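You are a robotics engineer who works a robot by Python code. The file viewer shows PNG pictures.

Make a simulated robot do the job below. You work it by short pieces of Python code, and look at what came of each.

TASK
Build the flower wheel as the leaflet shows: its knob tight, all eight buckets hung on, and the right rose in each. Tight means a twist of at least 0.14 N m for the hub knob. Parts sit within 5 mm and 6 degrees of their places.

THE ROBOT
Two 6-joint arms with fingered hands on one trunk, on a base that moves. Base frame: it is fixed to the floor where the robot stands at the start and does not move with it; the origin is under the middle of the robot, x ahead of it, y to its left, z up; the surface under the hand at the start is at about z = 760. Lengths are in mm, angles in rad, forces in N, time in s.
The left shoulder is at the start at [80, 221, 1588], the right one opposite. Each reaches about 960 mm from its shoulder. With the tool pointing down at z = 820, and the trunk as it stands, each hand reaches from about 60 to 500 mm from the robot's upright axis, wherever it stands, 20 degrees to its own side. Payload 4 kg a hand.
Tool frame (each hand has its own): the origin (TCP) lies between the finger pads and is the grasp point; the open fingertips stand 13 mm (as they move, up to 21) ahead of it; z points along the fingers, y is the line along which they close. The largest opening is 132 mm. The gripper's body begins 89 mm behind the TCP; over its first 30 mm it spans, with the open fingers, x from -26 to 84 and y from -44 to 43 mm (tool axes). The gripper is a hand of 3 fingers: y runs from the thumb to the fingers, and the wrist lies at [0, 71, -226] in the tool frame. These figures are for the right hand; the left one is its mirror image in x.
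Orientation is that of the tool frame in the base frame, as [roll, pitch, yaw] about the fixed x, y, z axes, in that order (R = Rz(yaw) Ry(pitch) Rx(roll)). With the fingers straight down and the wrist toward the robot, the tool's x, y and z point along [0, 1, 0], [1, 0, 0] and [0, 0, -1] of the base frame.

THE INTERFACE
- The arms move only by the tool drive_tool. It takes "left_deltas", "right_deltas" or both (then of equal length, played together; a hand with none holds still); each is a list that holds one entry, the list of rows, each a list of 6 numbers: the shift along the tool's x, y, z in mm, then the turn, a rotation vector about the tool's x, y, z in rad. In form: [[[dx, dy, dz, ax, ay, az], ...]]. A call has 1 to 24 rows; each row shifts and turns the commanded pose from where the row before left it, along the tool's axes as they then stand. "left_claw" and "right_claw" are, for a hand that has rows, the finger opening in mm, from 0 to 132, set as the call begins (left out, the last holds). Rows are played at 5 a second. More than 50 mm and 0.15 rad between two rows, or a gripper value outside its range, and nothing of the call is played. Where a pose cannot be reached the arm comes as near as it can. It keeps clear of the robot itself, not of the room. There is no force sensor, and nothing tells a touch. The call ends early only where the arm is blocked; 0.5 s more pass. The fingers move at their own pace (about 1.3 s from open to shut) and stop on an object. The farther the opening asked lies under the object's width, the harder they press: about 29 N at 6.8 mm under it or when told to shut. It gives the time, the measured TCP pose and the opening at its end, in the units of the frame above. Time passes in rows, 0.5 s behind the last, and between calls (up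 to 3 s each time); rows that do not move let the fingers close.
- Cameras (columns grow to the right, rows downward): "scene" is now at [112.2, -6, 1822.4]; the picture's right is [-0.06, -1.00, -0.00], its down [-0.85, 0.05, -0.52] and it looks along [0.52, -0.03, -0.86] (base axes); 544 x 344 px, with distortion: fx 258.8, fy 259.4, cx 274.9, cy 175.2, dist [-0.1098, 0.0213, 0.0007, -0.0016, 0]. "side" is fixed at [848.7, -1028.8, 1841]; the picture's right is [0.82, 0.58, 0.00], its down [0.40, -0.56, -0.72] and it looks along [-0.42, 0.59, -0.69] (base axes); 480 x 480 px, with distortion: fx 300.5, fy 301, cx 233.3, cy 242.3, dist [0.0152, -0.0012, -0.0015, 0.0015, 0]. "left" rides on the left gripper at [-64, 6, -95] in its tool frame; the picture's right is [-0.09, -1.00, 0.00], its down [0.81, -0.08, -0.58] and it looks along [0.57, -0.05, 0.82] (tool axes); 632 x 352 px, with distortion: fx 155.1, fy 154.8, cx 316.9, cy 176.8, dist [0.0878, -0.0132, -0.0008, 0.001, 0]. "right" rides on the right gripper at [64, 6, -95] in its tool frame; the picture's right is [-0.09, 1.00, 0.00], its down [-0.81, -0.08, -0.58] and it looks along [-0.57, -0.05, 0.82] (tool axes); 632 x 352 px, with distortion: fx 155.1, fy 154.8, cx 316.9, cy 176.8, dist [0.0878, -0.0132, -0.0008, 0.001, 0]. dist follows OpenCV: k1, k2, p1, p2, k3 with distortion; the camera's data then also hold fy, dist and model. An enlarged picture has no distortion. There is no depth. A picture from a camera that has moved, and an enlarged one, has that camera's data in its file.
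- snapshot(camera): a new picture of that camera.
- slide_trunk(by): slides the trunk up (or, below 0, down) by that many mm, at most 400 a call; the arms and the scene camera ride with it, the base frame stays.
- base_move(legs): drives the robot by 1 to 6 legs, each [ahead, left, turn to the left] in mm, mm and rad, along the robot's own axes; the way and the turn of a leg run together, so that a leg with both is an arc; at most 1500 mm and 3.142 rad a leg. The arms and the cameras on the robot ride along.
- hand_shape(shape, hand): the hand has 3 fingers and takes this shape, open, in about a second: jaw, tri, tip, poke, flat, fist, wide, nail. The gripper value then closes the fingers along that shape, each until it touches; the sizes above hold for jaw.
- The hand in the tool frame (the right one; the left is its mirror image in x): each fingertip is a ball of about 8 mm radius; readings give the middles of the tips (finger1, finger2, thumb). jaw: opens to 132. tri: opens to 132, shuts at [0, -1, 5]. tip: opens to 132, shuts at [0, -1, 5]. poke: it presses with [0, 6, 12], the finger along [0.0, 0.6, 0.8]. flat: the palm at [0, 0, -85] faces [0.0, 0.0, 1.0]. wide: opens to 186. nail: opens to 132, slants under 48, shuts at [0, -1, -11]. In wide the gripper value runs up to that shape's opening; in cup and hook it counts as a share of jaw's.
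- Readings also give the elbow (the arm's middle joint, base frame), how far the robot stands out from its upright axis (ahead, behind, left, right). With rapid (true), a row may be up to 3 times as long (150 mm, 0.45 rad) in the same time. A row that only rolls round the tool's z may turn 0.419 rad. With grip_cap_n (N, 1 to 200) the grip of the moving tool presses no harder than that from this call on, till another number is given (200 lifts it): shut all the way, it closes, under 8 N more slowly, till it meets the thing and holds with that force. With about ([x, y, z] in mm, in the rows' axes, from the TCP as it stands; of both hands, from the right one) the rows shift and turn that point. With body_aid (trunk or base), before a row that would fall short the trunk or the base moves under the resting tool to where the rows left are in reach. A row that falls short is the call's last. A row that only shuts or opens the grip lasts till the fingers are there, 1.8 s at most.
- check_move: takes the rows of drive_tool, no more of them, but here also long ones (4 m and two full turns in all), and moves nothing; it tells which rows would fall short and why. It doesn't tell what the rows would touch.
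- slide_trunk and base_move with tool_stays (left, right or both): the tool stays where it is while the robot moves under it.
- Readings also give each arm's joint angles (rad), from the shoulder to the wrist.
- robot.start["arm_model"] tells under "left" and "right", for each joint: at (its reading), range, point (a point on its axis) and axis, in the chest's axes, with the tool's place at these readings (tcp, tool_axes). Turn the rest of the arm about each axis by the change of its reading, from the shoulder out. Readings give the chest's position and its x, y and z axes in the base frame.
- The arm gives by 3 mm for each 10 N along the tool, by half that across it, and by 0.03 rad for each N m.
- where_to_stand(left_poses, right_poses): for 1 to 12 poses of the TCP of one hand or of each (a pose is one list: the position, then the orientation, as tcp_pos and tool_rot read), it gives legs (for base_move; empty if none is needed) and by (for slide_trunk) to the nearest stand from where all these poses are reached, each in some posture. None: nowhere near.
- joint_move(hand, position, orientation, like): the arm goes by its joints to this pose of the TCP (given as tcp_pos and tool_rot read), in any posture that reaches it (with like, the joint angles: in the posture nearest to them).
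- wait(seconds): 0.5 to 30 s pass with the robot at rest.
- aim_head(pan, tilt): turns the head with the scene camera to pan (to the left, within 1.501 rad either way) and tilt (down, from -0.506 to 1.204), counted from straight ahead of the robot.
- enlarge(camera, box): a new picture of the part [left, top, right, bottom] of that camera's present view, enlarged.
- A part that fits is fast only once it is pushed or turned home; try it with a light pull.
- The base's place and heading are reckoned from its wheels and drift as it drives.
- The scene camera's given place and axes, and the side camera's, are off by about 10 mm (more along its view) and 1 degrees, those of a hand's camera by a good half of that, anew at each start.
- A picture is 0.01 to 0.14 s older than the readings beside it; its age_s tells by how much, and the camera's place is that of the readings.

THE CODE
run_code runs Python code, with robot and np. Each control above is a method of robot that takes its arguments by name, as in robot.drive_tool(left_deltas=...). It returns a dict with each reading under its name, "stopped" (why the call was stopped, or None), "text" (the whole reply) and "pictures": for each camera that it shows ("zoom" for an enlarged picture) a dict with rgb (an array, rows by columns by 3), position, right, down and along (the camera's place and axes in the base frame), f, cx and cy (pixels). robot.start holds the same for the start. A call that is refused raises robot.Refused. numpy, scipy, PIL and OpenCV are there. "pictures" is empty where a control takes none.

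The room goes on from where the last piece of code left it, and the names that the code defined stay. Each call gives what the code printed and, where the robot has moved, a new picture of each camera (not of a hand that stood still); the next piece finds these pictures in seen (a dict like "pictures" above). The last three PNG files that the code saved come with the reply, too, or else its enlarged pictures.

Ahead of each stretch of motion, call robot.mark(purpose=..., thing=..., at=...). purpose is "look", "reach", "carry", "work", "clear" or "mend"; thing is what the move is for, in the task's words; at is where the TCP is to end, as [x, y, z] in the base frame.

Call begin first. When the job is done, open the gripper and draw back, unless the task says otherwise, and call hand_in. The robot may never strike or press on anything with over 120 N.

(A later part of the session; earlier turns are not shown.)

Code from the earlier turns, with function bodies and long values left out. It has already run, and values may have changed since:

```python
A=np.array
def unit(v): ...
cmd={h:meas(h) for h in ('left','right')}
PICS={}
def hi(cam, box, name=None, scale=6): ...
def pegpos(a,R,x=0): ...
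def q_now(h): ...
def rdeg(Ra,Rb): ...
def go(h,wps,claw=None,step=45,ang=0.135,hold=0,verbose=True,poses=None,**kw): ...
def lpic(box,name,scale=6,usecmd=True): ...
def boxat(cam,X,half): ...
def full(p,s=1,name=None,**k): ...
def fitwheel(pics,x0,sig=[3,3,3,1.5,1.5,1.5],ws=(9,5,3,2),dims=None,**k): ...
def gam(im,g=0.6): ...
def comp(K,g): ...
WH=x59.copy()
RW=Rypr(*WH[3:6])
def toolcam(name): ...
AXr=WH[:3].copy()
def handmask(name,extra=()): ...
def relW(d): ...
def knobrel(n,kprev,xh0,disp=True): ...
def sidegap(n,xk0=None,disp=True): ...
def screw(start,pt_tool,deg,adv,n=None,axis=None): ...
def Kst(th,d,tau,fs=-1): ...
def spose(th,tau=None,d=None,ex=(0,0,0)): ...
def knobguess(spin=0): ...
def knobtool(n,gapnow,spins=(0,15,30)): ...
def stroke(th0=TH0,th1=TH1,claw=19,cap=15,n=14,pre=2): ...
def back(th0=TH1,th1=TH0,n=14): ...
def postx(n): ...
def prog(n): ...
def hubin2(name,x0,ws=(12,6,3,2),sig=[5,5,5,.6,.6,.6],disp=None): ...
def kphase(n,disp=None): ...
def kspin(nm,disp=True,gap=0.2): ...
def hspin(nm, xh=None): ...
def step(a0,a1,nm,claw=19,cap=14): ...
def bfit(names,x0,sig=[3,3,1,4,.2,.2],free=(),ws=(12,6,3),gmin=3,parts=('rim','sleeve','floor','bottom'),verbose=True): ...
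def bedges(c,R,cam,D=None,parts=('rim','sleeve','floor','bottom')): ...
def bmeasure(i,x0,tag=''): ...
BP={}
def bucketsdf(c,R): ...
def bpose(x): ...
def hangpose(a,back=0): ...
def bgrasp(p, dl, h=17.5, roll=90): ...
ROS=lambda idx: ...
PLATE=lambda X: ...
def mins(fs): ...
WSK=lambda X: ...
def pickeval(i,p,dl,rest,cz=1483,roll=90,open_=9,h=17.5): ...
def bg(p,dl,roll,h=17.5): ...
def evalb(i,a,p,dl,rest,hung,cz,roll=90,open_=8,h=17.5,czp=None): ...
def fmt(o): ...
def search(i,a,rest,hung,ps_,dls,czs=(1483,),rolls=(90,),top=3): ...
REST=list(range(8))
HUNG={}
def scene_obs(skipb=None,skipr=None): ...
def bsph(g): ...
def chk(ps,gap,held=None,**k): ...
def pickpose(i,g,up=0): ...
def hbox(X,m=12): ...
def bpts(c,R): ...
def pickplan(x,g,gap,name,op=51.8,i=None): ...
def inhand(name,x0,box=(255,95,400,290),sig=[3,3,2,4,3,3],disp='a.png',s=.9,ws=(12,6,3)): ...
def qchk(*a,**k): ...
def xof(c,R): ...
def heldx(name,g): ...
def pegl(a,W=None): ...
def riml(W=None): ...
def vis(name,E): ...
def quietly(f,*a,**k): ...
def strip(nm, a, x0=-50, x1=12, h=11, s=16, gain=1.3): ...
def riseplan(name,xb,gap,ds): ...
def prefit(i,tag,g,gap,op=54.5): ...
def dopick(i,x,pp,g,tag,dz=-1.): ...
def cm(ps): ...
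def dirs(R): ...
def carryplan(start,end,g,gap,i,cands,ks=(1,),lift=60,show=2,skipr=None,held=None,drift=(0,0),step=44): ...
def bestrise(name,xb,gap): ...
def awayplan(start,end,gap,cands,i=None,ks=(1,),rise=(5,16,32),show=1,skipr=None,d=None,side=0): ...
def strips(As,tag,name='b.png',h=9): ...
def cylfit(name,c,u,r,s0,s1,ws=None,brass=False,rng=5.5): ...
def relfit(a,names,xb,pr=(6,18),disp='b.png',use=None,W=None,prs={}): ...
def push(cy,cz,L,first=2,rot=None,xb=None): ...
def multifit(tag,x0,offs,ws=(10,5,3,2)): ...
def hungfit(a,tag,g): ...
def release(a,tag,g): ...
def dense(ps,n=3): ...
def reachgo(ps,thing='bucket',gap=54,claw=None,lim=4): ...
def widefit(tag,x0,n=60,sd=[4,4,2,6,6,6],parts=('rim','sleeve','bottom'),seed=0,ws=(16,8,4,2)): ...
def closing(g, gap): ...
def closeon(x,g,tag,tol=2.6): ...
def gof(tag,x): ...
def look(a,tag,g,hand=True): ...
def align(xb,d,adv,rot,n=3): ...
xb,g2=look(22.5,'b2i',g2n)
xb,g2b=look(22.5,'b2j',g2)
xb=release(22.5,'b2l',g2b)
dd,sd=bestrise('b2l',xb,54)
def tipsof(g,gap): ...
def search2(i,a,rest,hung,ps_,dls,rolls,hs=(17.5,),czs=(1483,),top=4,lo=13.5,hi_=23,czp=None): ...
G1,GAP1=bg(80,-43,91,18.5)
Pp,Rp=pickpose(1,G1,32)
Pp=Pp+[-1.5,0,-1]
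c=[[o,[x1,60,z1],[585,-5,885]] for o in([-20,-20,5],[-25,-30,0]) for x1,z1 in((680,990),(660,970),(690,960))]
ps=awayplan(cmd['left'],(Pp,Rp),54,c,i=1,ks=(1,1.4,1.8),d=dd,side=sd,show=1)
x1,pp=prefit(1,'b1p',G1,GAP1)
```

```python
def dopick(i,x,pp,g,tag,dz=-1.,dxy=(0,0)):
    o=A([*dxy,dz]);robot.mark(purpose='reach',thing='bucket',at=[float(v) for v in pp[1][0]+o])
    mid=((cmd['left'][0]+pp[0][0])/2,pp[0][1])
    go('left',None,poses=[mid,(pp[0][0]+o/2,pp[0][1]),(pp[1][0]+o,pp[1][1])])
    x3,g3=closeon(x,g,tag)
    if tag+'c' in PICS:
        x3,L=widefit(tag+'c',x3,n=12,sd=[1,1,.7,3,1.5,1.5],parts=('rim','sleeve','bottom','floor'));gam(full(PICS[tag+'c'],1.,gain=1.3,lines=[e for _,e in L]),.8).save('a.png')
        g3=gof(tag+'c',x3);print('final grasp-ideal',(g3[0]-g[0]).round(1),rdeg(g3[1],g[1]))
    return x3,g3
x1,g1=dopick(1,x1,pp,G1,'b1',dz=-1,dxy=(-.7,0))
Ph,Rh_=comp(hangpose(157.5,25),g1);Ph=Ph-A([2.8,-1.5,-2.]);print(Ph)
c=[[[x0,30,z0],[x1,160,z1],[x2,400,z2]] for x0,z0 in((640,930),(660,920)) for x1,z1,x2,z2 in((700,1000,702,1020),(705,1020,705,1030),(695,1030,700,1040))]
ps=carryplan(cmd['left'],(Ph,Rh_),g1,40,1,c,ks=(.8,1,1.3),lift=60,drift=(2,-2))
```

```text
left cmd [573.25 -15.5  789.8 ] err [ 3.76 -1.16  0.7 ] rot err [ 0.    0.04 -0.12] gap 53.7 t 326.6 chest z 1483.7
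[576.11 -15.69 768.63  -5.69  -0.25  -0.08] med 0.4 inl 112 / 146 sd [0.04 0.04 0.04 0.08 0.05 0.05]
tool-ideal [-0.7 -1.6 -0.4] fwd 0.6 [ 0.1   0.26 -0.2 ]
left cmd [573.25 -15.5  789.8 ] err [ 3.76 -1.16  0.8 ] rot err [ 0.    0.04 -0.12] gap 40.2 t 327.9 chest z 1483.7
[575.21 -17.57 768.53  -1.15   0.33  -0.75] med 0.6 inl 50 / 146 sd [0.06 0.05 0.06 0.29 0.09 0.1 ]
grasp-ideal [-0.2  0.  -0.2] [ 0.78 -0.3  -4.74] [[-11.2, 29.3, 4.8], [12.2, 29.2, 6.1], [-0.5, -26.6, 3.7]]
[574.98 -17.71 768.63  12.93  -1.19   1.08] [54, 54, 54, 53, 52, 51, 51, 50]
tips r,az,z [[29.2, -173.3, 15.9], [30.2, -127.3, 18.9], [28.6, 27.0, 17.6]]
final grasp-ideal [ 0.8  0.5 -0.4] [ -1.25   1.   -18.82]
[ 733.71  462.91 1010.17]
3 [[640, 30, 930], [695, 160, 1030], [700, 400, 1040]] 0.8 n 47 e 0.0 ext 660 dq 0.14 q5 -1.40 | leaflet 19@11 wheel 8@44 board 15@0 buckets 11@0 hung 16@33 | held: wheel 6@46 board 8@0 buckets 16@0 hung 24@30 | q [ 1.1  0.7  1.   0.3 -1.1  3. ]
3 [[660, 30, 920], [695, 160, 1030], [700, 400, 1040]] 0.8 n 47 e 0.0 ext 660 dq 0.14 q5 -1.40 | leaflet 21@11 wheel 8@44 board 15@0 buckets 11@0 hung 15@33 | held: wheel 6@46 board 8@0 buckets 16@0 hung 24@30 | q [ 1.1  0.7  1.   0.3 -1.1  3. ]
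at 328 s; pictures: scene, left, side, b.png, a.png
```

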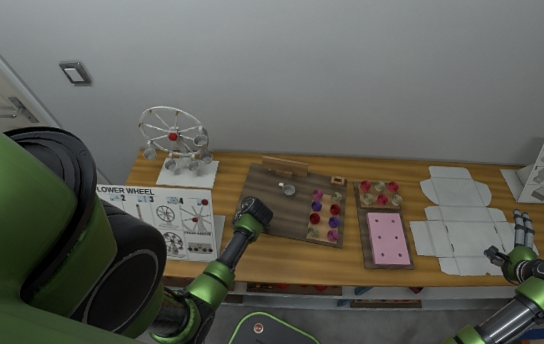

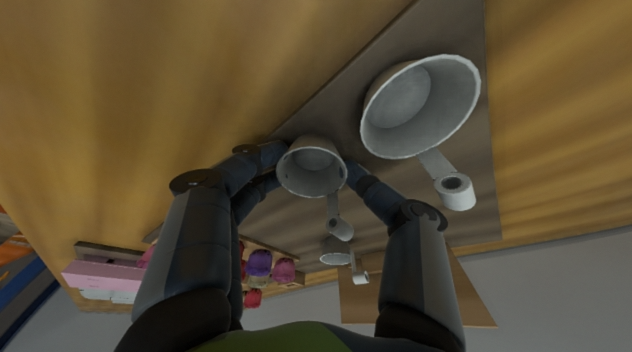

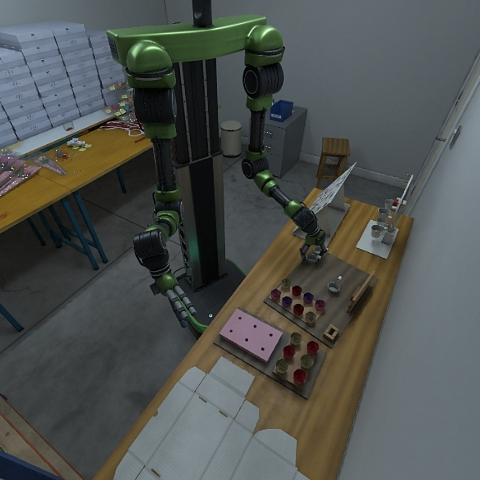

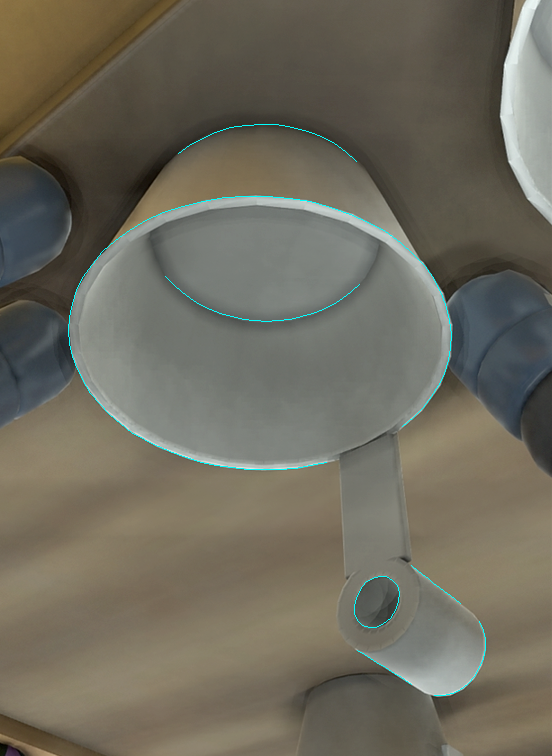

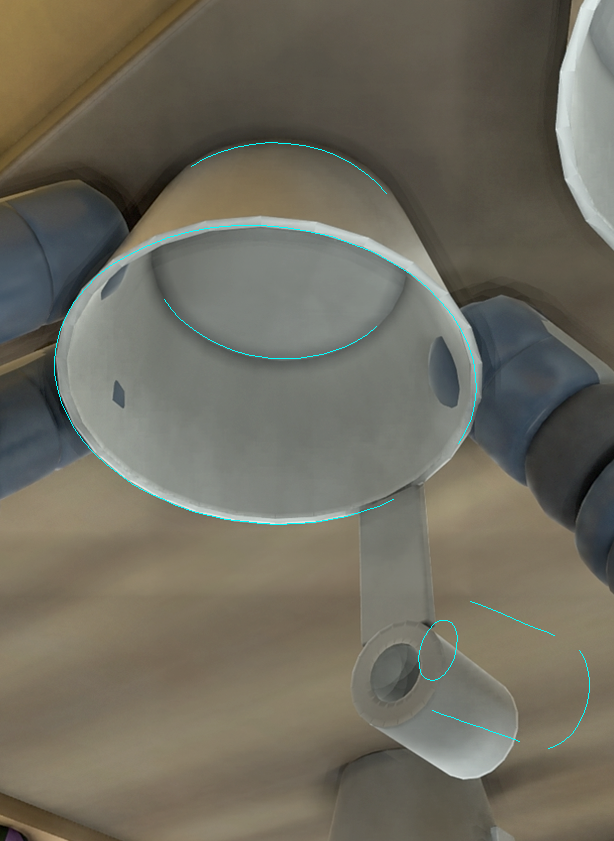

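```python
x1,L=widefit('b1c',[575.2,-17.6,769,-5.7,0,0],n=30,sd=[1,1,.7,2,1.5,1.5],parts=('rim','sleeve','bottom','floor'),ws=(12,6,3,2));gam(full(PICS['b1c'],1.,gain=1.3,lines=[e for _,e in L]),.8).save('a.png')
g1=gof('b1c',x1);print((g1[0]-G1[0]).round(1),rdeg(g1[1],G1[1]));print(robot.start['arm_model']['left']['range'])
Ph,Rh_=comp(hangpose(157.5,25),g1);Ph=Ph-A([2.8,-1.5,-2.]);print(Ph)
c=[[[x0,30,z0],[x1,160,z1],[x2,400,z2]] for x0,z0 in((640,930),(660,920)) for x1,z1,x2,z2 in((700,1000,702,1020),(705,1020,705,1030),(695,1030,700,1040))]
ps=carryplan(cmd['left'],(Ph,Rh_),g1,40,1,c,ks=(.8,1,1.3),lift=60,drift=(2,-2))
```

```text
[574.64 -17.25 768.99  -5.51  -1.17   0.23] [102, 102, 101, 101, 101, 101, 101, 101]
tips r,az,z [[29.1, -153.1, 15.5], [30.8, -107.5, 18.0], [28.4, 43.6, 17.5]]
[ 0.9  0.2 -0.7] [-0.22  1.17 -0.37]
[[-1.8675, 1.8675], [-1.15192, 2.16421], [0.0, 0.0], [0.03491, 2.56563], [-2.86234, 2.86234], [-2.00713, 2.00713], [-3.00197, 3.00197]]
[ 733.83  462.55 1009.81]
20 [[660, 30, 920], [695, 160, 1030], [700, 400, 1040]] 0.8 n 18 e 0.0 ext 646 dq 0.16 q5 -1.45 | leaflet 34@5 wheel 25@16 board 15@0 buckets 11@0 hung 22@9 | held: wheel 6@17 board 8@0 buckets 14@0 hung 26@10 | q [ 1.   0.6  1.1  0.  -1.1 -2.9]
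20 [[660, 30, 920], [695, 160, 1030], [700, 400, 1040]] 1 n 18 e 0.0 ext 646 dq 0.15 q5 -1.45 | leaflet 33@4 wheel 25@16 board 15@0 buckets 11@0 hung 22@9 | held: wheel 6@17 board 8@0 buckets 14@0 hung 26@10 | q [ 1.   0.6  1.1  0.  -1.1 -2.9]
at 328 s; pictures: a.png
```

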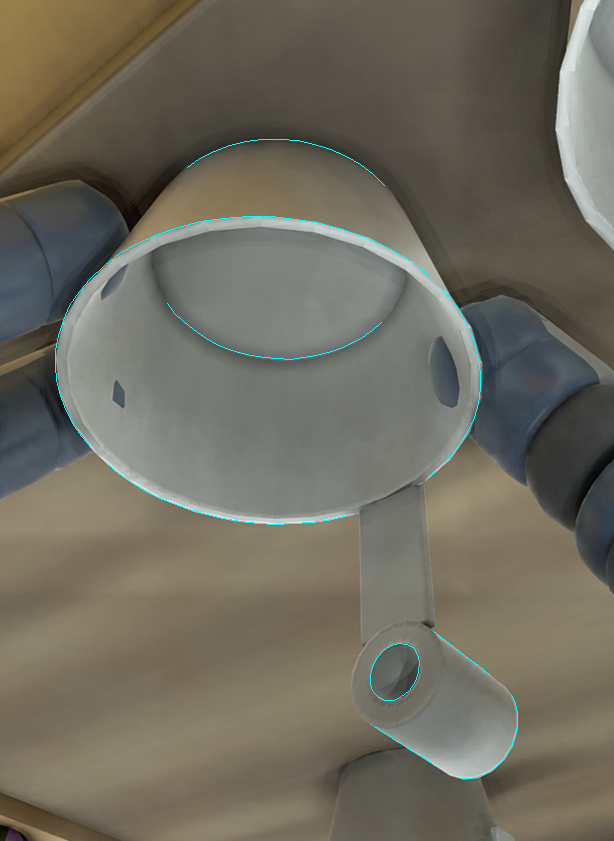

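```python
t=cm(ps+[(ps[-1][0]+RW@[29,0,0],ps[-1][1])]);assert 'every row is in reach' in t
robot.mark(purpose='carry',thing='bucket',at=[float(v) for v in Ph])
go('left',None,poses=ps);REST.remove(1);print(q_now('left'))
xb,g1=look(157.5,'b1h',g1);d=relfit(157.5,['b1h','b1hd','b1hs'],xb,prs={0:(3,14)});strip('b1hd',157.5).save('c.png')
```

```text
every row is in reach
left fingertips at the last pose, as now bent (base frame): [[735.0, 453.0, 1004.0], [753.0, 437.0, 1008.0], [781.0, 486.0, 1006.0]]
left cmd [ 733.83  462.55 1009.81] err [4.65 0.57 1.39] rot err [ 0.08  0.13 -0.08] gap 39.8 t 332.7 chest z 1484.1
[ 1.01  0.64  1.13  0.03 -1.07 -2.93]
[736.17 462.27 989.3    1.41   0.12   0.  ] [94, 91, 91, 87, 65, 61, 60, 58]
in hand shift [-0.38 -0.25 -0.25] [ 0.11 -0.01  0.19]
b1h n [ 0.71 -0.7 ] peg -0.95 (dr -0.10 s90) sleeve -0.00 (dr 0.00 s239) -> rel along n 0.05
b1hd n [0.47 0.88] peg -0.25 (dr 0.00 s76) sleeve -0.35 (dr 0.00 s113) -> rel along n 3.35
b1hs n [0.77 0.64] peg -0.35 (dr -0.10 s75) sleeve 0.30 (dr 0.00 s37) -> rel along n 3.87
model [-26.41   1.7    3.  ] corr [ 0.96 -0.42] res [ 0.6 -0.3  0.1  0.6 -0.6] => sleeve-peg [-26.41   2.66   2.58] tilt [ 0.04  0.13 -0.26]
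at 333 s; pictures: scene, left, side, a.png, b.png, c.png
```

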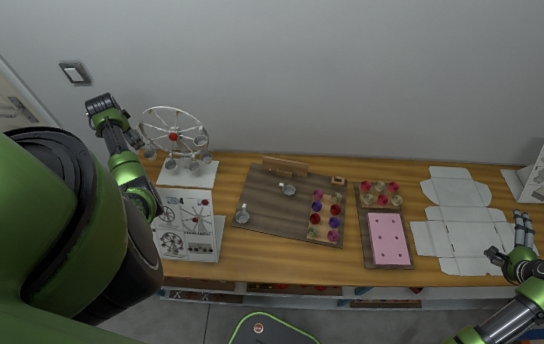

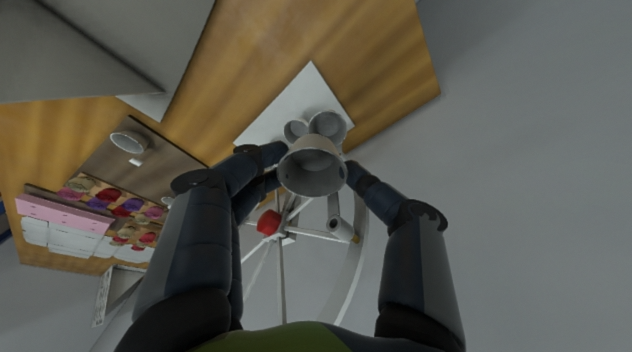

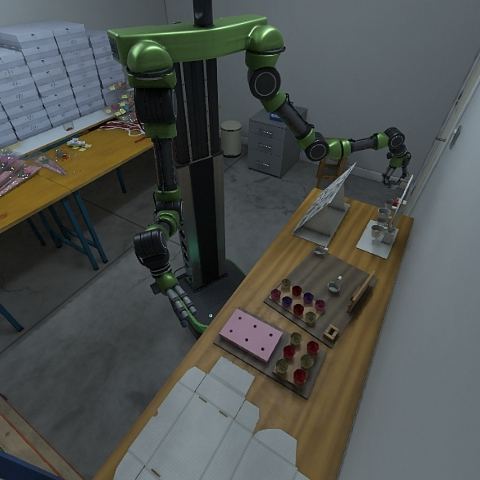

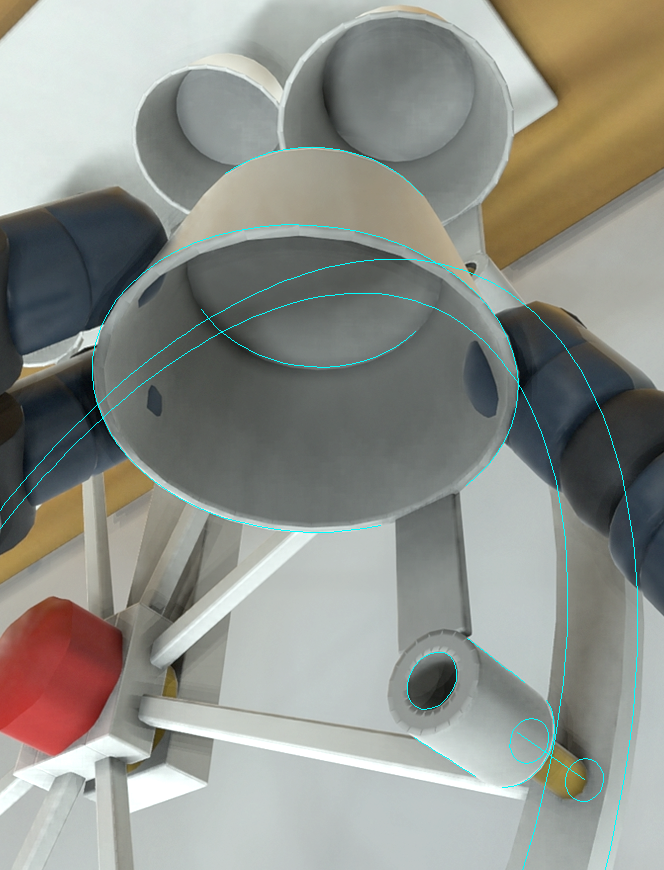

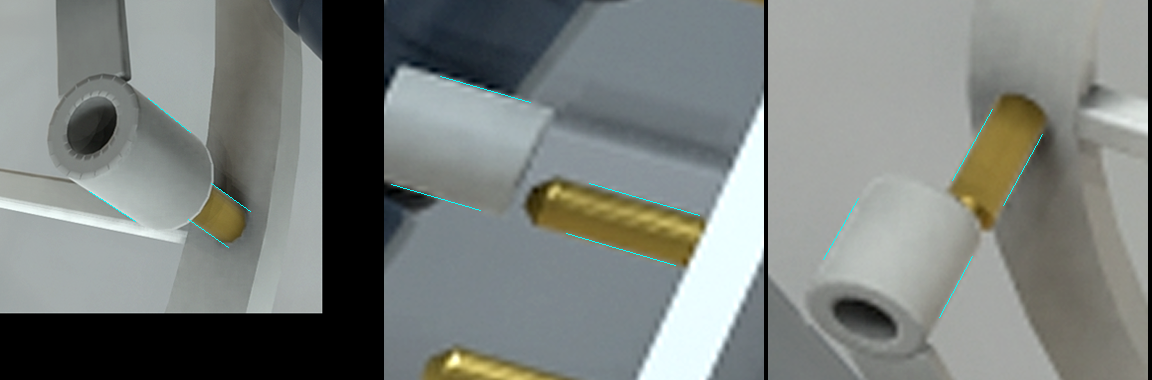

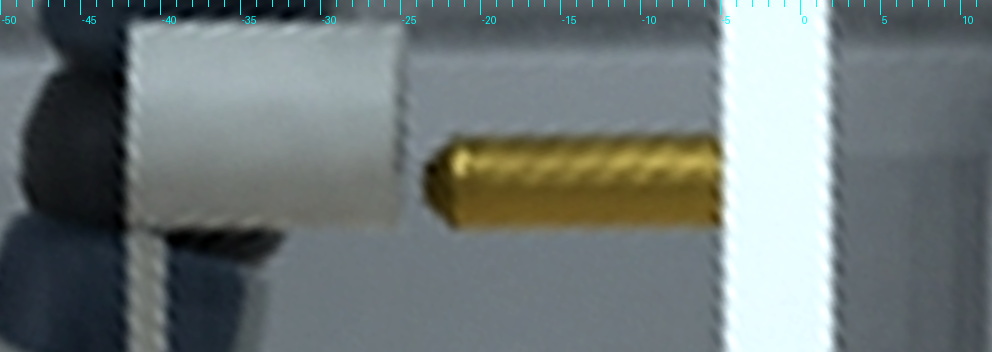

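```python
push(-2.2,-2.2,24.3,first=0)
xb,g1b=look(157.5,'b1j',g1);strip('b1jd',157.5).save('c.png')
```

```text
n 5 e 0.0 ext 662 dq 0.04 q5 -1.07 | wheel 12@4 | held:  | q [ 1.   0.7  1.   0.  -1.  -2.9]
left cmd [ 758.18  461.05 1007.62] err [ 3.28 -0.85  0.98] rot err [ 0.08  0.13 -0.08] gap 39.8 t 334.1 chest z 1484.1
[759.71 459.99 987.19   1.27  -0.29  -0.56] [86, 83, 81, 76, 61, 60, 59, 56]
in hand shift [ 0.05 -0.02 -0.05] [0.53 0.41 0.21]
at 334 s; pictures: scene, left, side, a.png, c.png
```

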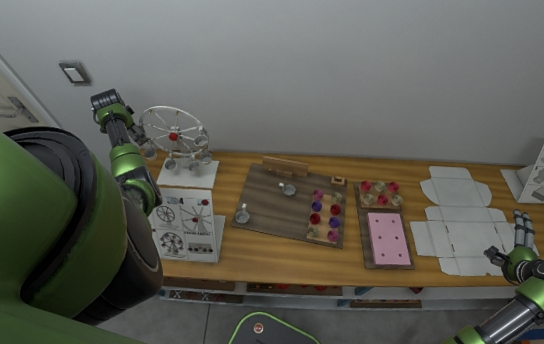

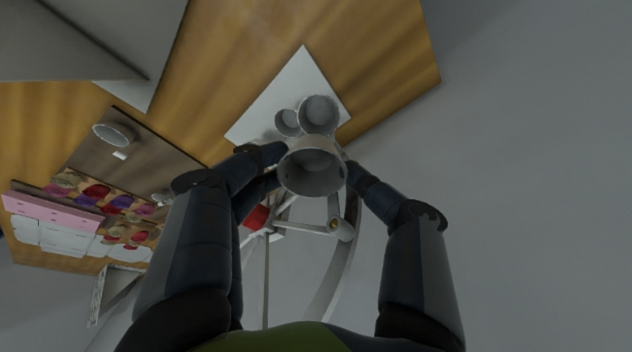

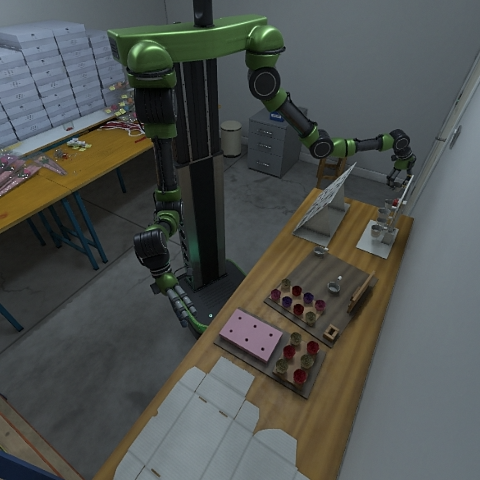

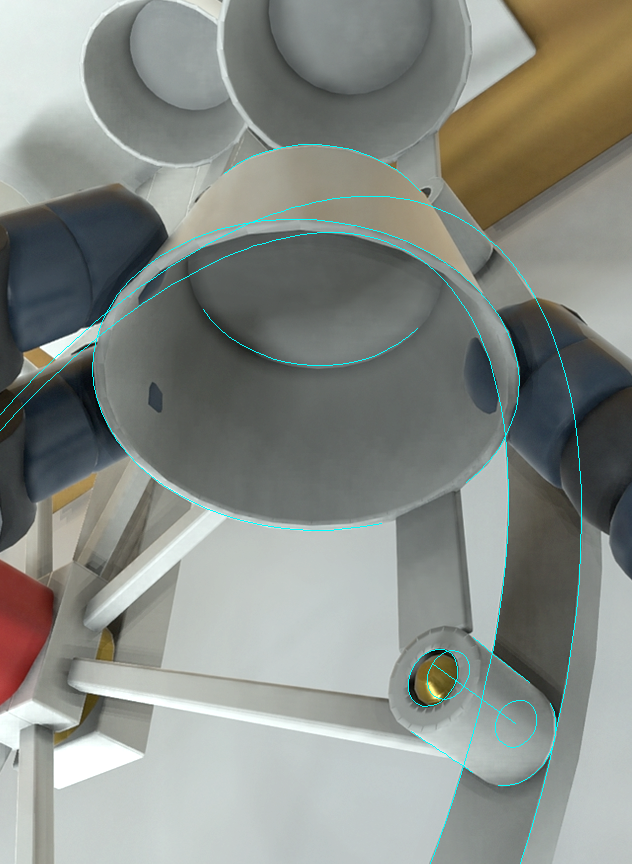

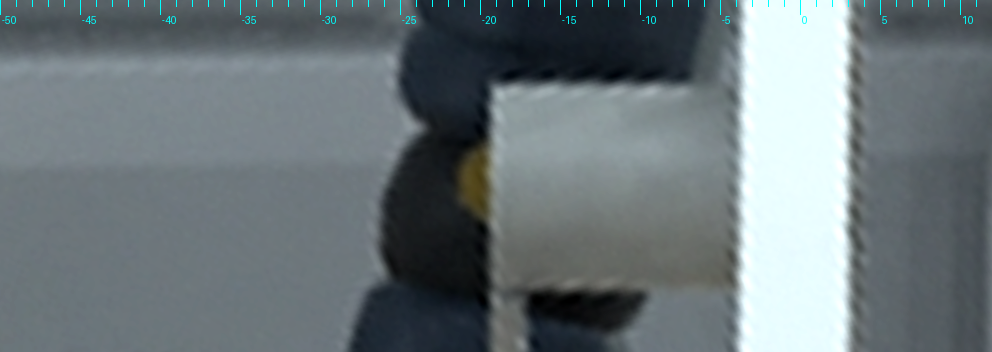

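```python
xb=release(157.5,'b1l',g1b);dd,sd=bestrise('b1l',xb,54)
H_=list(HUNG)
for a in(112.5,67.5): r=search2(0,a,[0,7],H_,(72,78),(-12,0,12),(88,90),hs=(18.5,),top=2)
for a in(112.5,67.5): r=search2(7,a,[7],H_+[180-a],(68,74,80,86),(-56,-50,-44,-38,-30),(87,90,93),hs=(18.5,),czs=(1420,1390,1360,1330),top=5)
```

```text
left cmd [ 758.18  461.05 1007.62] err [ 3.28 -1.25  0.88] rot err [ 0.08  0.13 -0.08] gap 52.4 t 335.4 chest z 1484.1
[762.8  460.07 983.28   2.15  -6.22  -0.97] [83, 67, 66, 62, 62, 56, 54, 41, 40, 26, 24, 23]
nominal [759.74 461.06 986.22]
rise dir 1 side 0.5 {'o': 2.0, 'w': 10.8, 'h': 56.4}
B0->112.5 s 2.93 (78, 0, 90, 18.5, 1483, array([15. , 20. , 18.5])) oth 148 ros 157 strap 22 lf 134 lfb 127 lf0 44 wh 25 hung 39 ext0 583 ext 608 q0 [ 0.1 -0.1  1.5 -0.7 -1.4 -1.2] q [ 0.8  0.6  1.3 -0.6 -1.5 -2. ]
B0->112.5 s 2.93 (78, 0, 88, 18.5, 1483, array([15.5, 20.5, 18.5])) oth 147 ros 157 strap 21 lf 135 lfb 128 lf0 44 wh 23 hung 40 ext0 584 ext 610 q0 [ 0.1 -0.1  1.5 -0.7 -1.4 -1.2] q [ 0.8  0.6  1.3 -0.6 -1.5 -2. ]
B0->67.5 s 2.93 (78, 0, 90, 18.5, 1483, array([15. , 20. , 18.5])) oth 148 ros 157 strap 22 lf 122 lfb 118 lf0 44 wh 21 hung 38 ext0 583 ext 577 q0 [ 0.1 -0.1  1.5 -0.7 -1.4 -1.2] q [ 0.6  0.5  1.5 -0.6 -1.6 -1.9]
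B0->67.5 s 2.93 (78, 0, 88, 18.5, 1483, array([15.5, 20.5, 18.5])) oth 147 ros 157 strap 21 lf 123 lfb 118 lf0 44 wh 19 hung 38 ext0 584 ext 579 q0 [ 0.1 -0.1  1.5 -0.7 -1.4 -1.2] q [ 0.6  0.5  1.5 -0.6 -1.6 -1.9]
B7->112.5 s 1.43 (74, -38, 87, 18.5, 1390, array([15.1, 21.7, 18.5])) oth 935 ros 41 strap 14 lf 86 lfb 82 lf0 180 wh 9 hung 27 ext0 713 ext 573 q0 [-0.1  0.8  0.5 -0.4 -1.9 -0.2] q [ 0.9  0.7  1.5 -0.1 -1.5 -2.6]
B7->112.5 s 1.16 (74, -38, 90, 18.5, 1390, array([14.2, 20.8, 18.5])) oth 935 ros 39 strap 13 lf 85 lfb 82 lf0 181 wh 7 hung 28 ext0 713 ext 572 q0 [-0.1  0.8  0.5 -0.4 -1.9 -0.2] q [ 0.9  0.7  1.5 -0.  -1.5 -2.7]
B7->112.5 s 0.78 (74, -44, 87, 18.5, 1390, array([15.1, 21.7, 18.5])) oth 935 ros 38 strap 12 lf 87 lfb 84 lf0 175 wh 5 hung 30 ext0 706 ext 577 q0 [-0.1  0.7  0.6 -0.5 -1.9 -0.3] q [ 0.9  0.7  1.5  0.  -1.5 -2.7]
B7->112.5 s 0.57 (80, -44, 87, 18.5, 1390, array([16. , 20.1, 18.5])) oth 935 ros 43 strap 12 lf 88 lfb 85 lf0 173 wh 3 hung 29 ext0 712 ext 582 q0 [-0.1  0.8  0.5 -0.4 -1.9 -0.4] q [ 0.9  0.7  1.5 -0.1 -1.5 -2.8]
B7->112.5 s 0.50 (74, -44, 90, 18.5, 1390, array([14.2, 20.8, 18.5])) oth 935 ros 37 strap 10 lf 87 lfb 84 lf0 176 wh 3 hung 31 ext0 706 ext 576 q0 [-0.1  0.7  0.6 -0.5 -1.9 -0.3] q [ 0.9  0.7  1.5  0.  -1.5 -2.8]
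B7->67.5 s 1.19 (74, -38, 87, 18.5, 1390, array([15.1, 21.7, 18.5])) oth 935 ros 41 strap 14 lf 72 lfb 71 lf0 180 wh 7 hung 28 ext0 713 ext 530 q0 [-0.1  0.8  0.5 -0.4 -1.9 -0.2] q [ 0.7  0.6  1.7 -0.2 -1.6 -2.5]
B7->67.5 s 0.84 (74, -38, 90, 18.5, 1390, array([14.2, 20.8, 18.5])) oth 935 ros 39 strap 13 lf 71 lfb 71 lf0 181 wh 5 hung 30 ext0 713 ext 529 q0 [-0.1  0.8  0.5 -0.4 -1.9 -0.2] q [ 0.8  0.6  1.7 -0.1 -1.6 -2.6]
B7->67.5 s 0.31 (74, -44, 87, 18.5, 1390, array([15.1, 21.7, 18.5])) oth 935 ros 38 strap 12 lf 72 lfb 72 lf0 175 wh 2 hung 31 ext0 706 ext 532 q0 [-0.1  0.7  0.6 -0.5 -1.9 -0.3] q [ 0.8  0.6  1.7 -0.1 -1.6 -2.6]
B7->67.5 s 0.09 (86, -30, 93, 18.5, 1360, array([16.4, 18.1, 18.5])) oth 935 ros 52 strap 16 lf 55 lfb 54 lf0 153 wh 2 hung 30 ext0 711 ext 550 q0 [-0.1  0.8  0.5 -0.3 -2.  -0.3] q [ 0.7  0.7  1.6 -0.4 -1.7 -2.6]
B7->67.5 s 0.05 (86, -30, 90, 18.5, 1360, array([16.7, 18.3, 18.5])) oth 935 ros 54 strap 18 lf 55 lfb 53 lf0 152 wh 4 hung 28 ext0 712 ext 552 q0 [-0.1  0.8  0.5 -0.3 -2.  -0.3] q [ 0.7  0.7  1.6 -0.4 -1.7 -2.6]
at 335 s; pictures: scene, left, side, c.png, a.png
```

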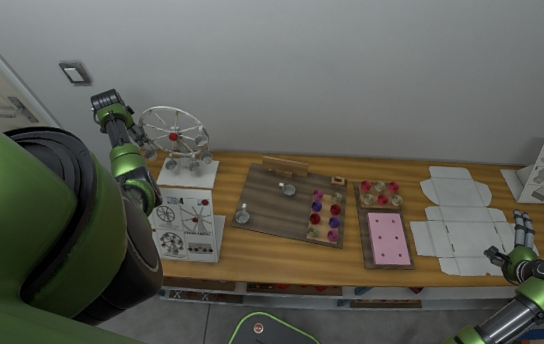

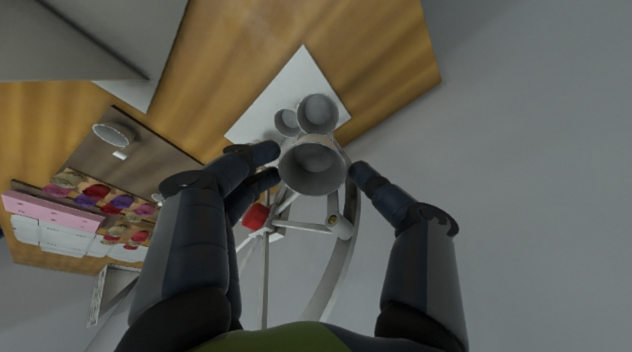

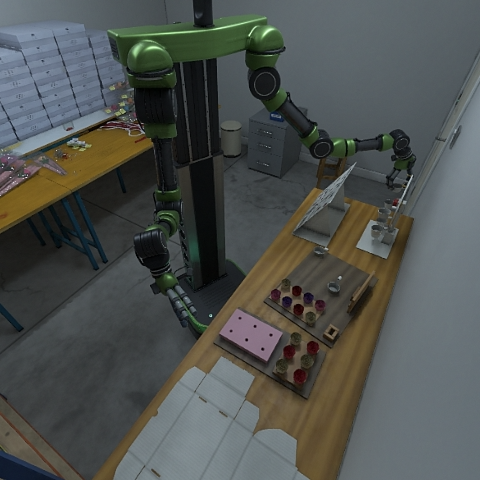

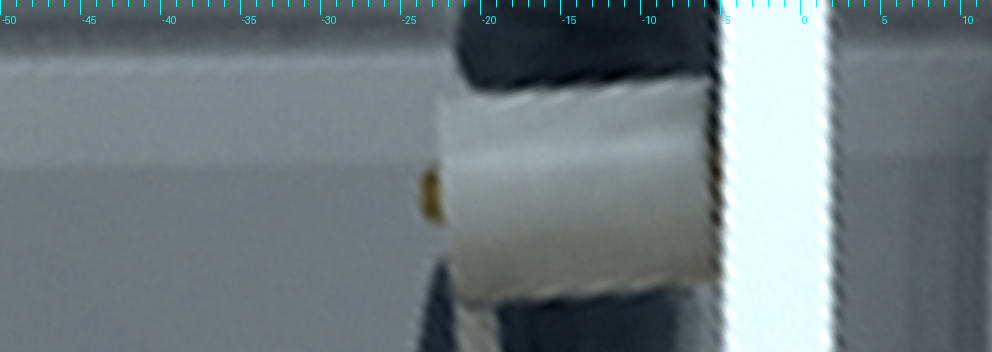

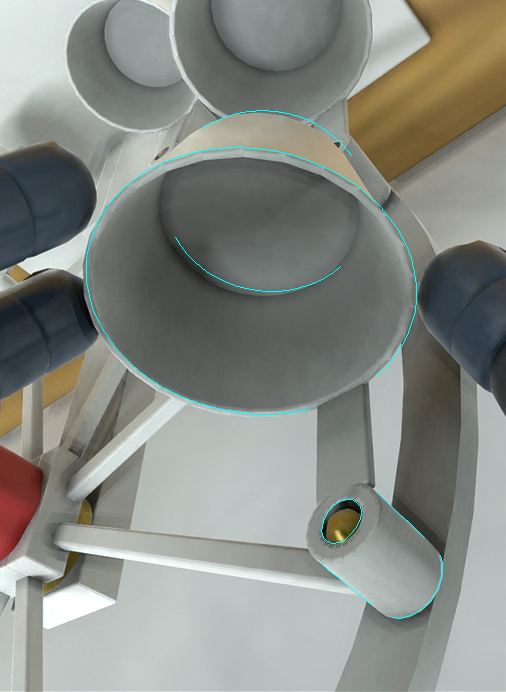

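```python
G0,GAP0=bg(78,0,89,18.5);Pp,Rp=pickpose(0,G0,32);Pp=Pp+[-1,0,0]
c=[[o,[x1,200,z1],[x2,40,z2],[585,40,885]] for o in([-25,-10,12],[-25,-25,15]) for x1,z1 in((700,1035),(695,1060)) for x2,z2 in((670,980),(640,990),(655,950))]
ps=awayplan(cmd['left'],(Pp,Rp),54,c,i=0,ks=(1,1.4,.8),d=dd,side=sd,show=3)
```

```text
16 [[-25, -10, 12], [695, 200, 1060], [670, 40, 980], [585, 40, 885]] 0.8 n 18 e 0.0 ext 660 dq 0.17 q5 -1.74 | leaflet 33@16 wheel 12@0 board 39@17 hung 1@0 | held:  | q [ 0.1 -0.1  1.6 -0.7 -1.5 -1.3]
15 [[-25, -10, 12], [700, 200, 1035], [670, 40, 980], [585, 40, 885]] 0.8 n 18 e 0.0 ext 660 dq 0.16 q5 -1.73 | leaflet 33@16 wheel 12@0 board 39@17 hung 1@0 | held:  | q [ 0.1 -0.1  1.6 -0.7 -1.5 -1.3]
15 [[-25, -10, 12], [700, 200, 1035], [640, 40, 990], [585, 40, 885]] 0.8 n 18 e 0.0 ext 660 dq 0.16 q5 -1.77 | leaflet 33@16 wheel 12@0 board 39@17 hung 1@0 | held:  | q [ 0.1 -0.1  1.6 -0.7 -1.5 -1.3]
at 335 s; pictures: none, as the robot has not moved
```

```python
reachgo(ps)
x0_,pp=prefit(0,'b0p',G0,GAP0);strips(list(HUNG),'s6')
```

```text
last stretch {'buckets': 14}
left cmd [574.94  50.44 821.94] err [ 4.5  -2.8   0.76] rot err [-0.09  0.2   0.13] gap 53.3 t 340.2 chest z 1484.6
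[579.73  52.08 768.55  -5.59   2.27  -0.01] med 0.62 inl 84 / 146 sd [0.06 0.04 0.08 0.17 0.06 0.12]
shift [-1.4  2.1  1.   0.2  2.3 -0. ]
own/oth/ros [(24, 6.9, 155.4, 173.4), (18, 3.2, 153.9, 173.3), (12, 2.2, 152.4, 173.2), (6, 2.8, 151.0, 173.1), (0, 4.4, 149.9, 173.0)]
at 340 s; pictures: scene, left, side, a.png, b.png
```

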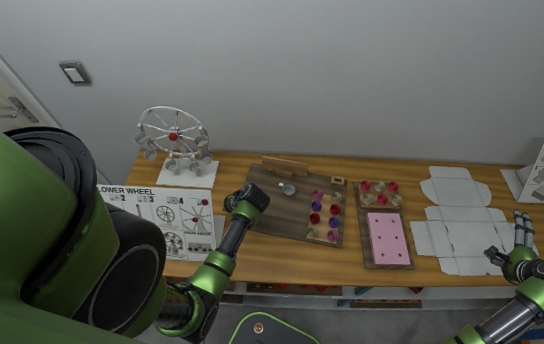

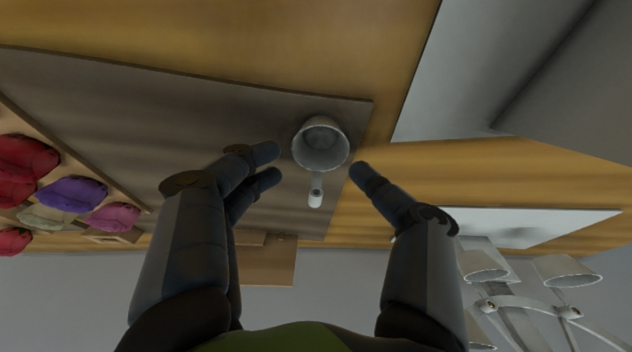

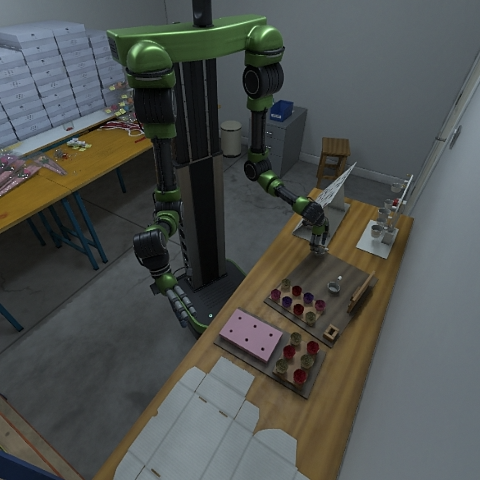

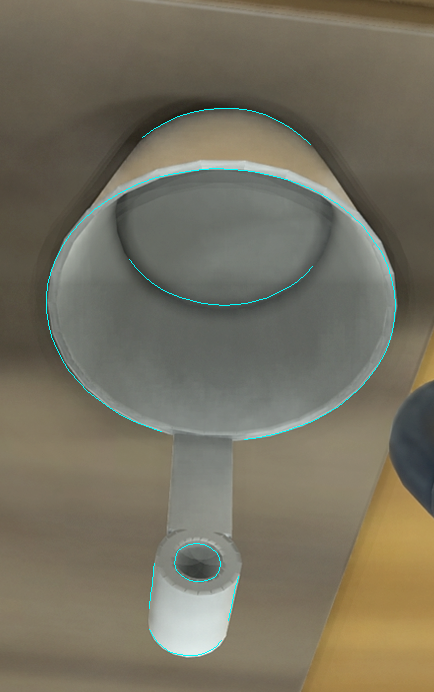

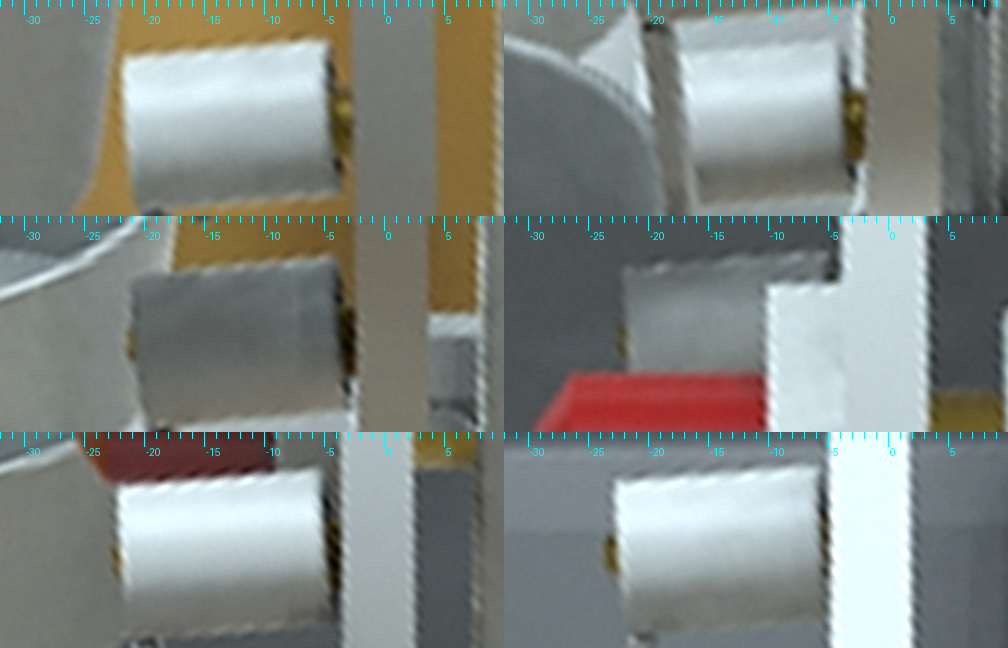

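```python
def tablefit(tag,x0,n=18):
    x,L=widefit(tag,x0,n=n,sd=[1.2,1.2,.8,1.5,.3,.3],parts=('rim','sleeve','bottom','floor'),ws=(12,6,3,2))
    gam(full(PICS[tag],1,gain=1.3,lines=[e for _,e in L]),.8).save('a.png');return x
def prefit(i,tag,g,gap,op=54.5):
    c,R=bpose(BP[i]);lpic(hbox(bpts(c,R),8),tag);handmask(tag);x=tablefit(tag,BP[i]+[0,0,1,0,0,0]);print('shift',(x-BP[i]).round(1))
    return x,pickplan(x,g,gap,tag,op=op,i=i)
def dopick(i,x,pp,g,tag,dz=-1.,dxy=(0,0),tol=2.6):
    o=A([*dxy,dz]);robot.mark(purpose='reach',thing='bucket',at=[float(v) for v in pp[1][0]+o])
    mid=((cmd['left'][0]+pp[0][0])/2,pp[0][1])
    go('left',None,poses=[mid,(pp[0][0]+o/2,pp[0][1]),(pp[1][0]+o,pp[1][1])])
    return closeon(x,g,tag,tol)
def closeon(x,g,tag,tol=2.6):
    c,R=bpose(x);box=hbox(bpts(c,R),12);lpic(box,tag+'g');handmask(tag+'g');x2=tablefit(tag+'g',x,n=12)
    Pt,Rt=toolcam(tag+'g');c,R=bpose([*x2[:4],0,0]);g2=(R.T@(Pt-c),R.T@Rt);e=g2[0]-g[0];f=unit(A([g[1][0,2],g[1][1,2],0]));print('tool-ideal',e.round(1),'fwd %.1f'%(e@f),rdeg(g2[1],g[1]))
    if np.linalg.norm(e[:2])>tol+.6 or abs(e[2])>tol or e@f>2: print('NOT CLOSED');return x2,None
    go('left',None,poses=[cmd['left']],claw=30,grip_cap_n=8)
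    lpic(box,tag+'c');handmask(tag+'c');x1=x2.copy();x1[:2]+=(R@e)[:2]*.7
    x3,L=widefit(tag+'c',x1,n=24,sd=[1,1,.7,2,1.5,1.5],parts=('rim','sleeve','bottom','floor'),ws=(12,6,3,2));gam(full(PICS[tag+'c'],1.,gain=1.3,lines=[e for _,e in L]),.8).save('a.png')
    g3=gof(tag+'c',x3);print('grasp-ideal',(g3[0]-g[0]).round(1),rdeg(g3[1],g[1]));return x3,g3
x0_=tablefit('b0p',BP[0]+[0,0,1,0,0,0]);pp=pickplan(x0_,G0,GAP0,'b0p',op=53.5,i=0)
x0_,g0=dopick(0,x0_,pp,G0,'b0',dz=-.5,dxy=(-.5,0))
```

```text
[580.3   52.03 768.02  -6.01   0.21  -0.21] [125, 125, 124, 124, 124, 123, 122, 121]
own/oth/ros [(24, 6.6, 155.3, 173.6), (18, 2.8, 153.8, 173.5), (12, 1.8, 152.3, 173.4), (6, 2.4, 150.9, 173.3), (0, 3.9, 149.8, 173.2)]
left cmd [576.71  55.35 789.08] err [ 2.56 -0.21  0.92] rot err [-0.09  0.2   0.37] gap 53.3 t 341.3 chest z 1484.6
[580.15  52.09 768.29  -6.89  -0.06   0.01] [107, 106, 106, 105, 104, 103, 103, 102]
tool-ideal [-1.5  1.7 -0.7] fwd -1.5 [-0.08  0.16  1.24]
left cmd [576.71  55.35 789.08] err [ 2.66 -0.31  1.02] rot err [-0.09  0.2   0.37] gap 40.0 t 342.7 chest z 1484.6
[579.72  54.2  768.53  -8.89  -0.34   0.39] [93, 92, 91, 90, 90, 89, 88, 87]
tips r,az,z [[29.6, -106.9, 14.6], [30.4, -61.1, 19.4], [29.4, 91.9, 17.1]]
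grasp-ideal [-0.7 -0.3 -0.9] [-0.45  0.49  3.23]
at 343 s; pictures: scene, left, side, a.png
```

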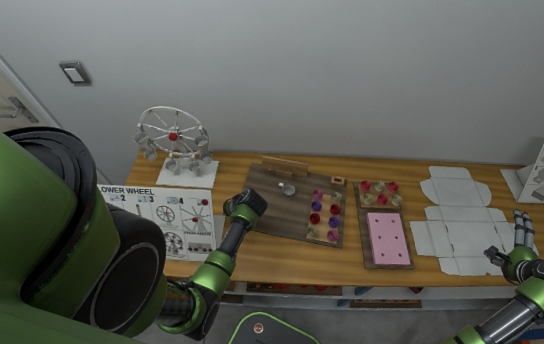

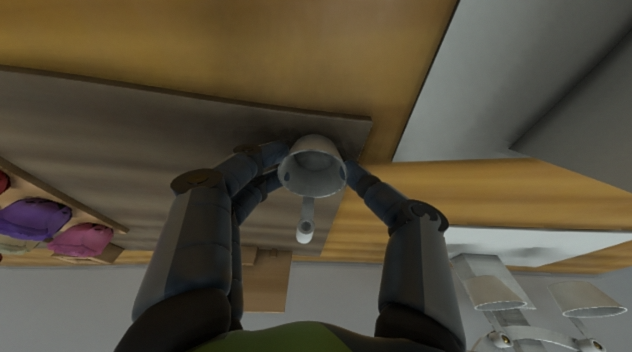

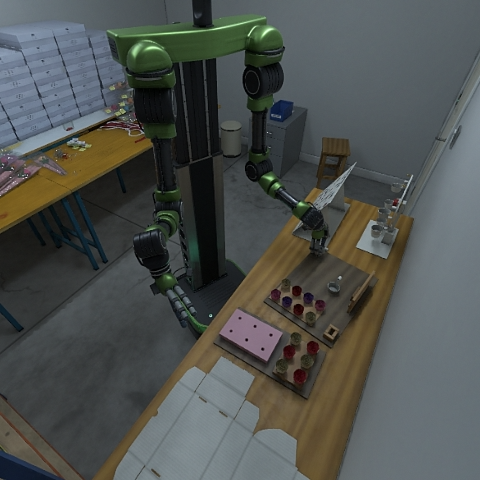

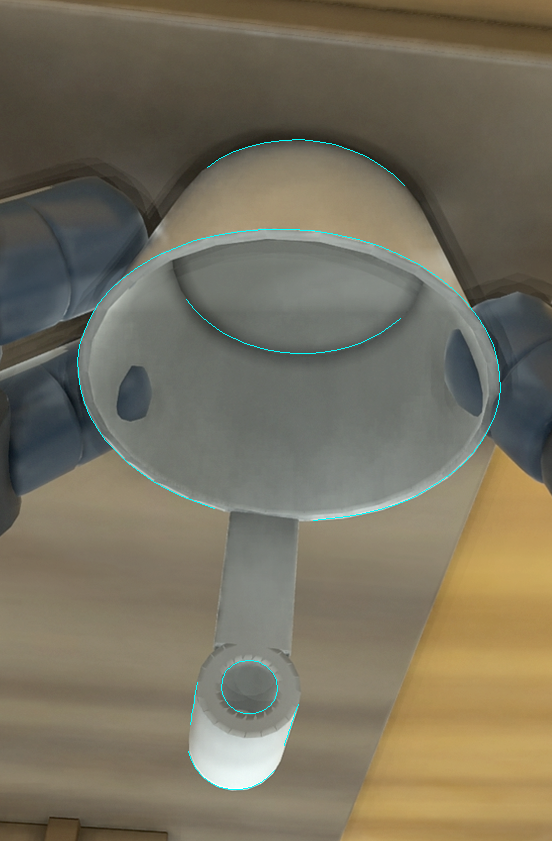

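```python
def wheelnow(tag):
    B=A([AXr+RW@pegpos(a,145) for a in range(0,360,30)])
    hi('scene',boxat('scene',B,2),tag+'s');hi('side',boxat('side',B,4),tag+'d')
    return fitwheel([tag+'s',tag+'d'],WH[:6],dims=(2,2))
xw=wheelnow('w7');print(WH)
Ph,Rh_=comp(hangpose(67.5,28),g0);Ph=Ph-A([3.6,.5,1.5]);print(Ph)
c=[[[x0,50,z0],[x1,150,z1]] for x0,z0 in((630,930),(650,920)) for x1,z1 in((700,1040),(695,1060),(705,1020))]
ps=carryplan(cmd['left'],(Ph,Rh_),g0,40,0,c,ks=(.8,1,1.3),lift=45,drift=(3,-1),show=1)
w,m,mh=qchk(ps[2:-2],40,held=bsph(g0),skipb=0);assert w<.5 and min(v[0] for v in list(m.values())+list(mh.values()))>15
robot.mark(purpose='carry',thing='bucket',at=[float(v) for v in Ph])
go('left',None,poses=ps);REST.remove(0)
xb,g0=look(67.5,'b0h',g0);d=relfit(67.5,['b0h','b0hd','b0hs'],xb,prs={0:(3,14)});strip('b0hd',67.5).save('c.png')
```

```text
[808.91 342.96 988.93   1.8   -0.55   0.42] med 0.48 inl 347 / 864 sd [0.04 0.06 0.07 0.03 0.02 0.04]
[808.12 342.27 990.76   1.66  -0.01  -0.05]
[ 732.88  290.75 1076.87]
21 [[650, 50, 920], [700, 150, 1040]] 0.8 n 13 e 0.0 ext 578 dq 0.09 q5 -1.79 | leaflet 33@1 board 14@0 | held: wheel 10@12 board 8@0 hung 28@9 | q [ 0.6  0.5  1.6 -0.6 -1.7 -1.9]
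left cmd [ 732.88  290.75 1076.87] err [ 0.9  -1.2   3.03] rot err [ 0.01 -0.2  -0.06] gap 39.9 t 346.5 chest z 1484.0
[ 735.09  288.95 1057.37    2.29    0.22    0.17] [70, 68, 64, 62, 60, 58, 56, 41]
in hand shift [-0.17  0.   -0.13] [-0.2  -0.36 -0.67]
b0h n [0.98 0.17] peg 0.20 (dr -0.20 s49) sleeve 0.00 (dr -0.00 s56) -> rel along n -1.31
b0hd n [0.48 0.88] peg -0.90 (dr -0.10 s68) sleeve -0.70 (dr -0.10 s49) -> rel along n 0.06
b0hs n [0.84 0.54] peg 0.95 (dr 0.20 s0) sleeve -1.60 (dr 0.00 s12) -> rel along n -3.30
model [-32.4   -1.22   0.51] corr [-1.12 -0.06] res [-0.7 -0.  -3.  -2.6  5.3] => sleeve-peg [-32.4   -2.34   0.45] tilt [0.2  0.24 0.63]
at 346 s; pictures: scene, left, side, a.png, b.png, c.png
```

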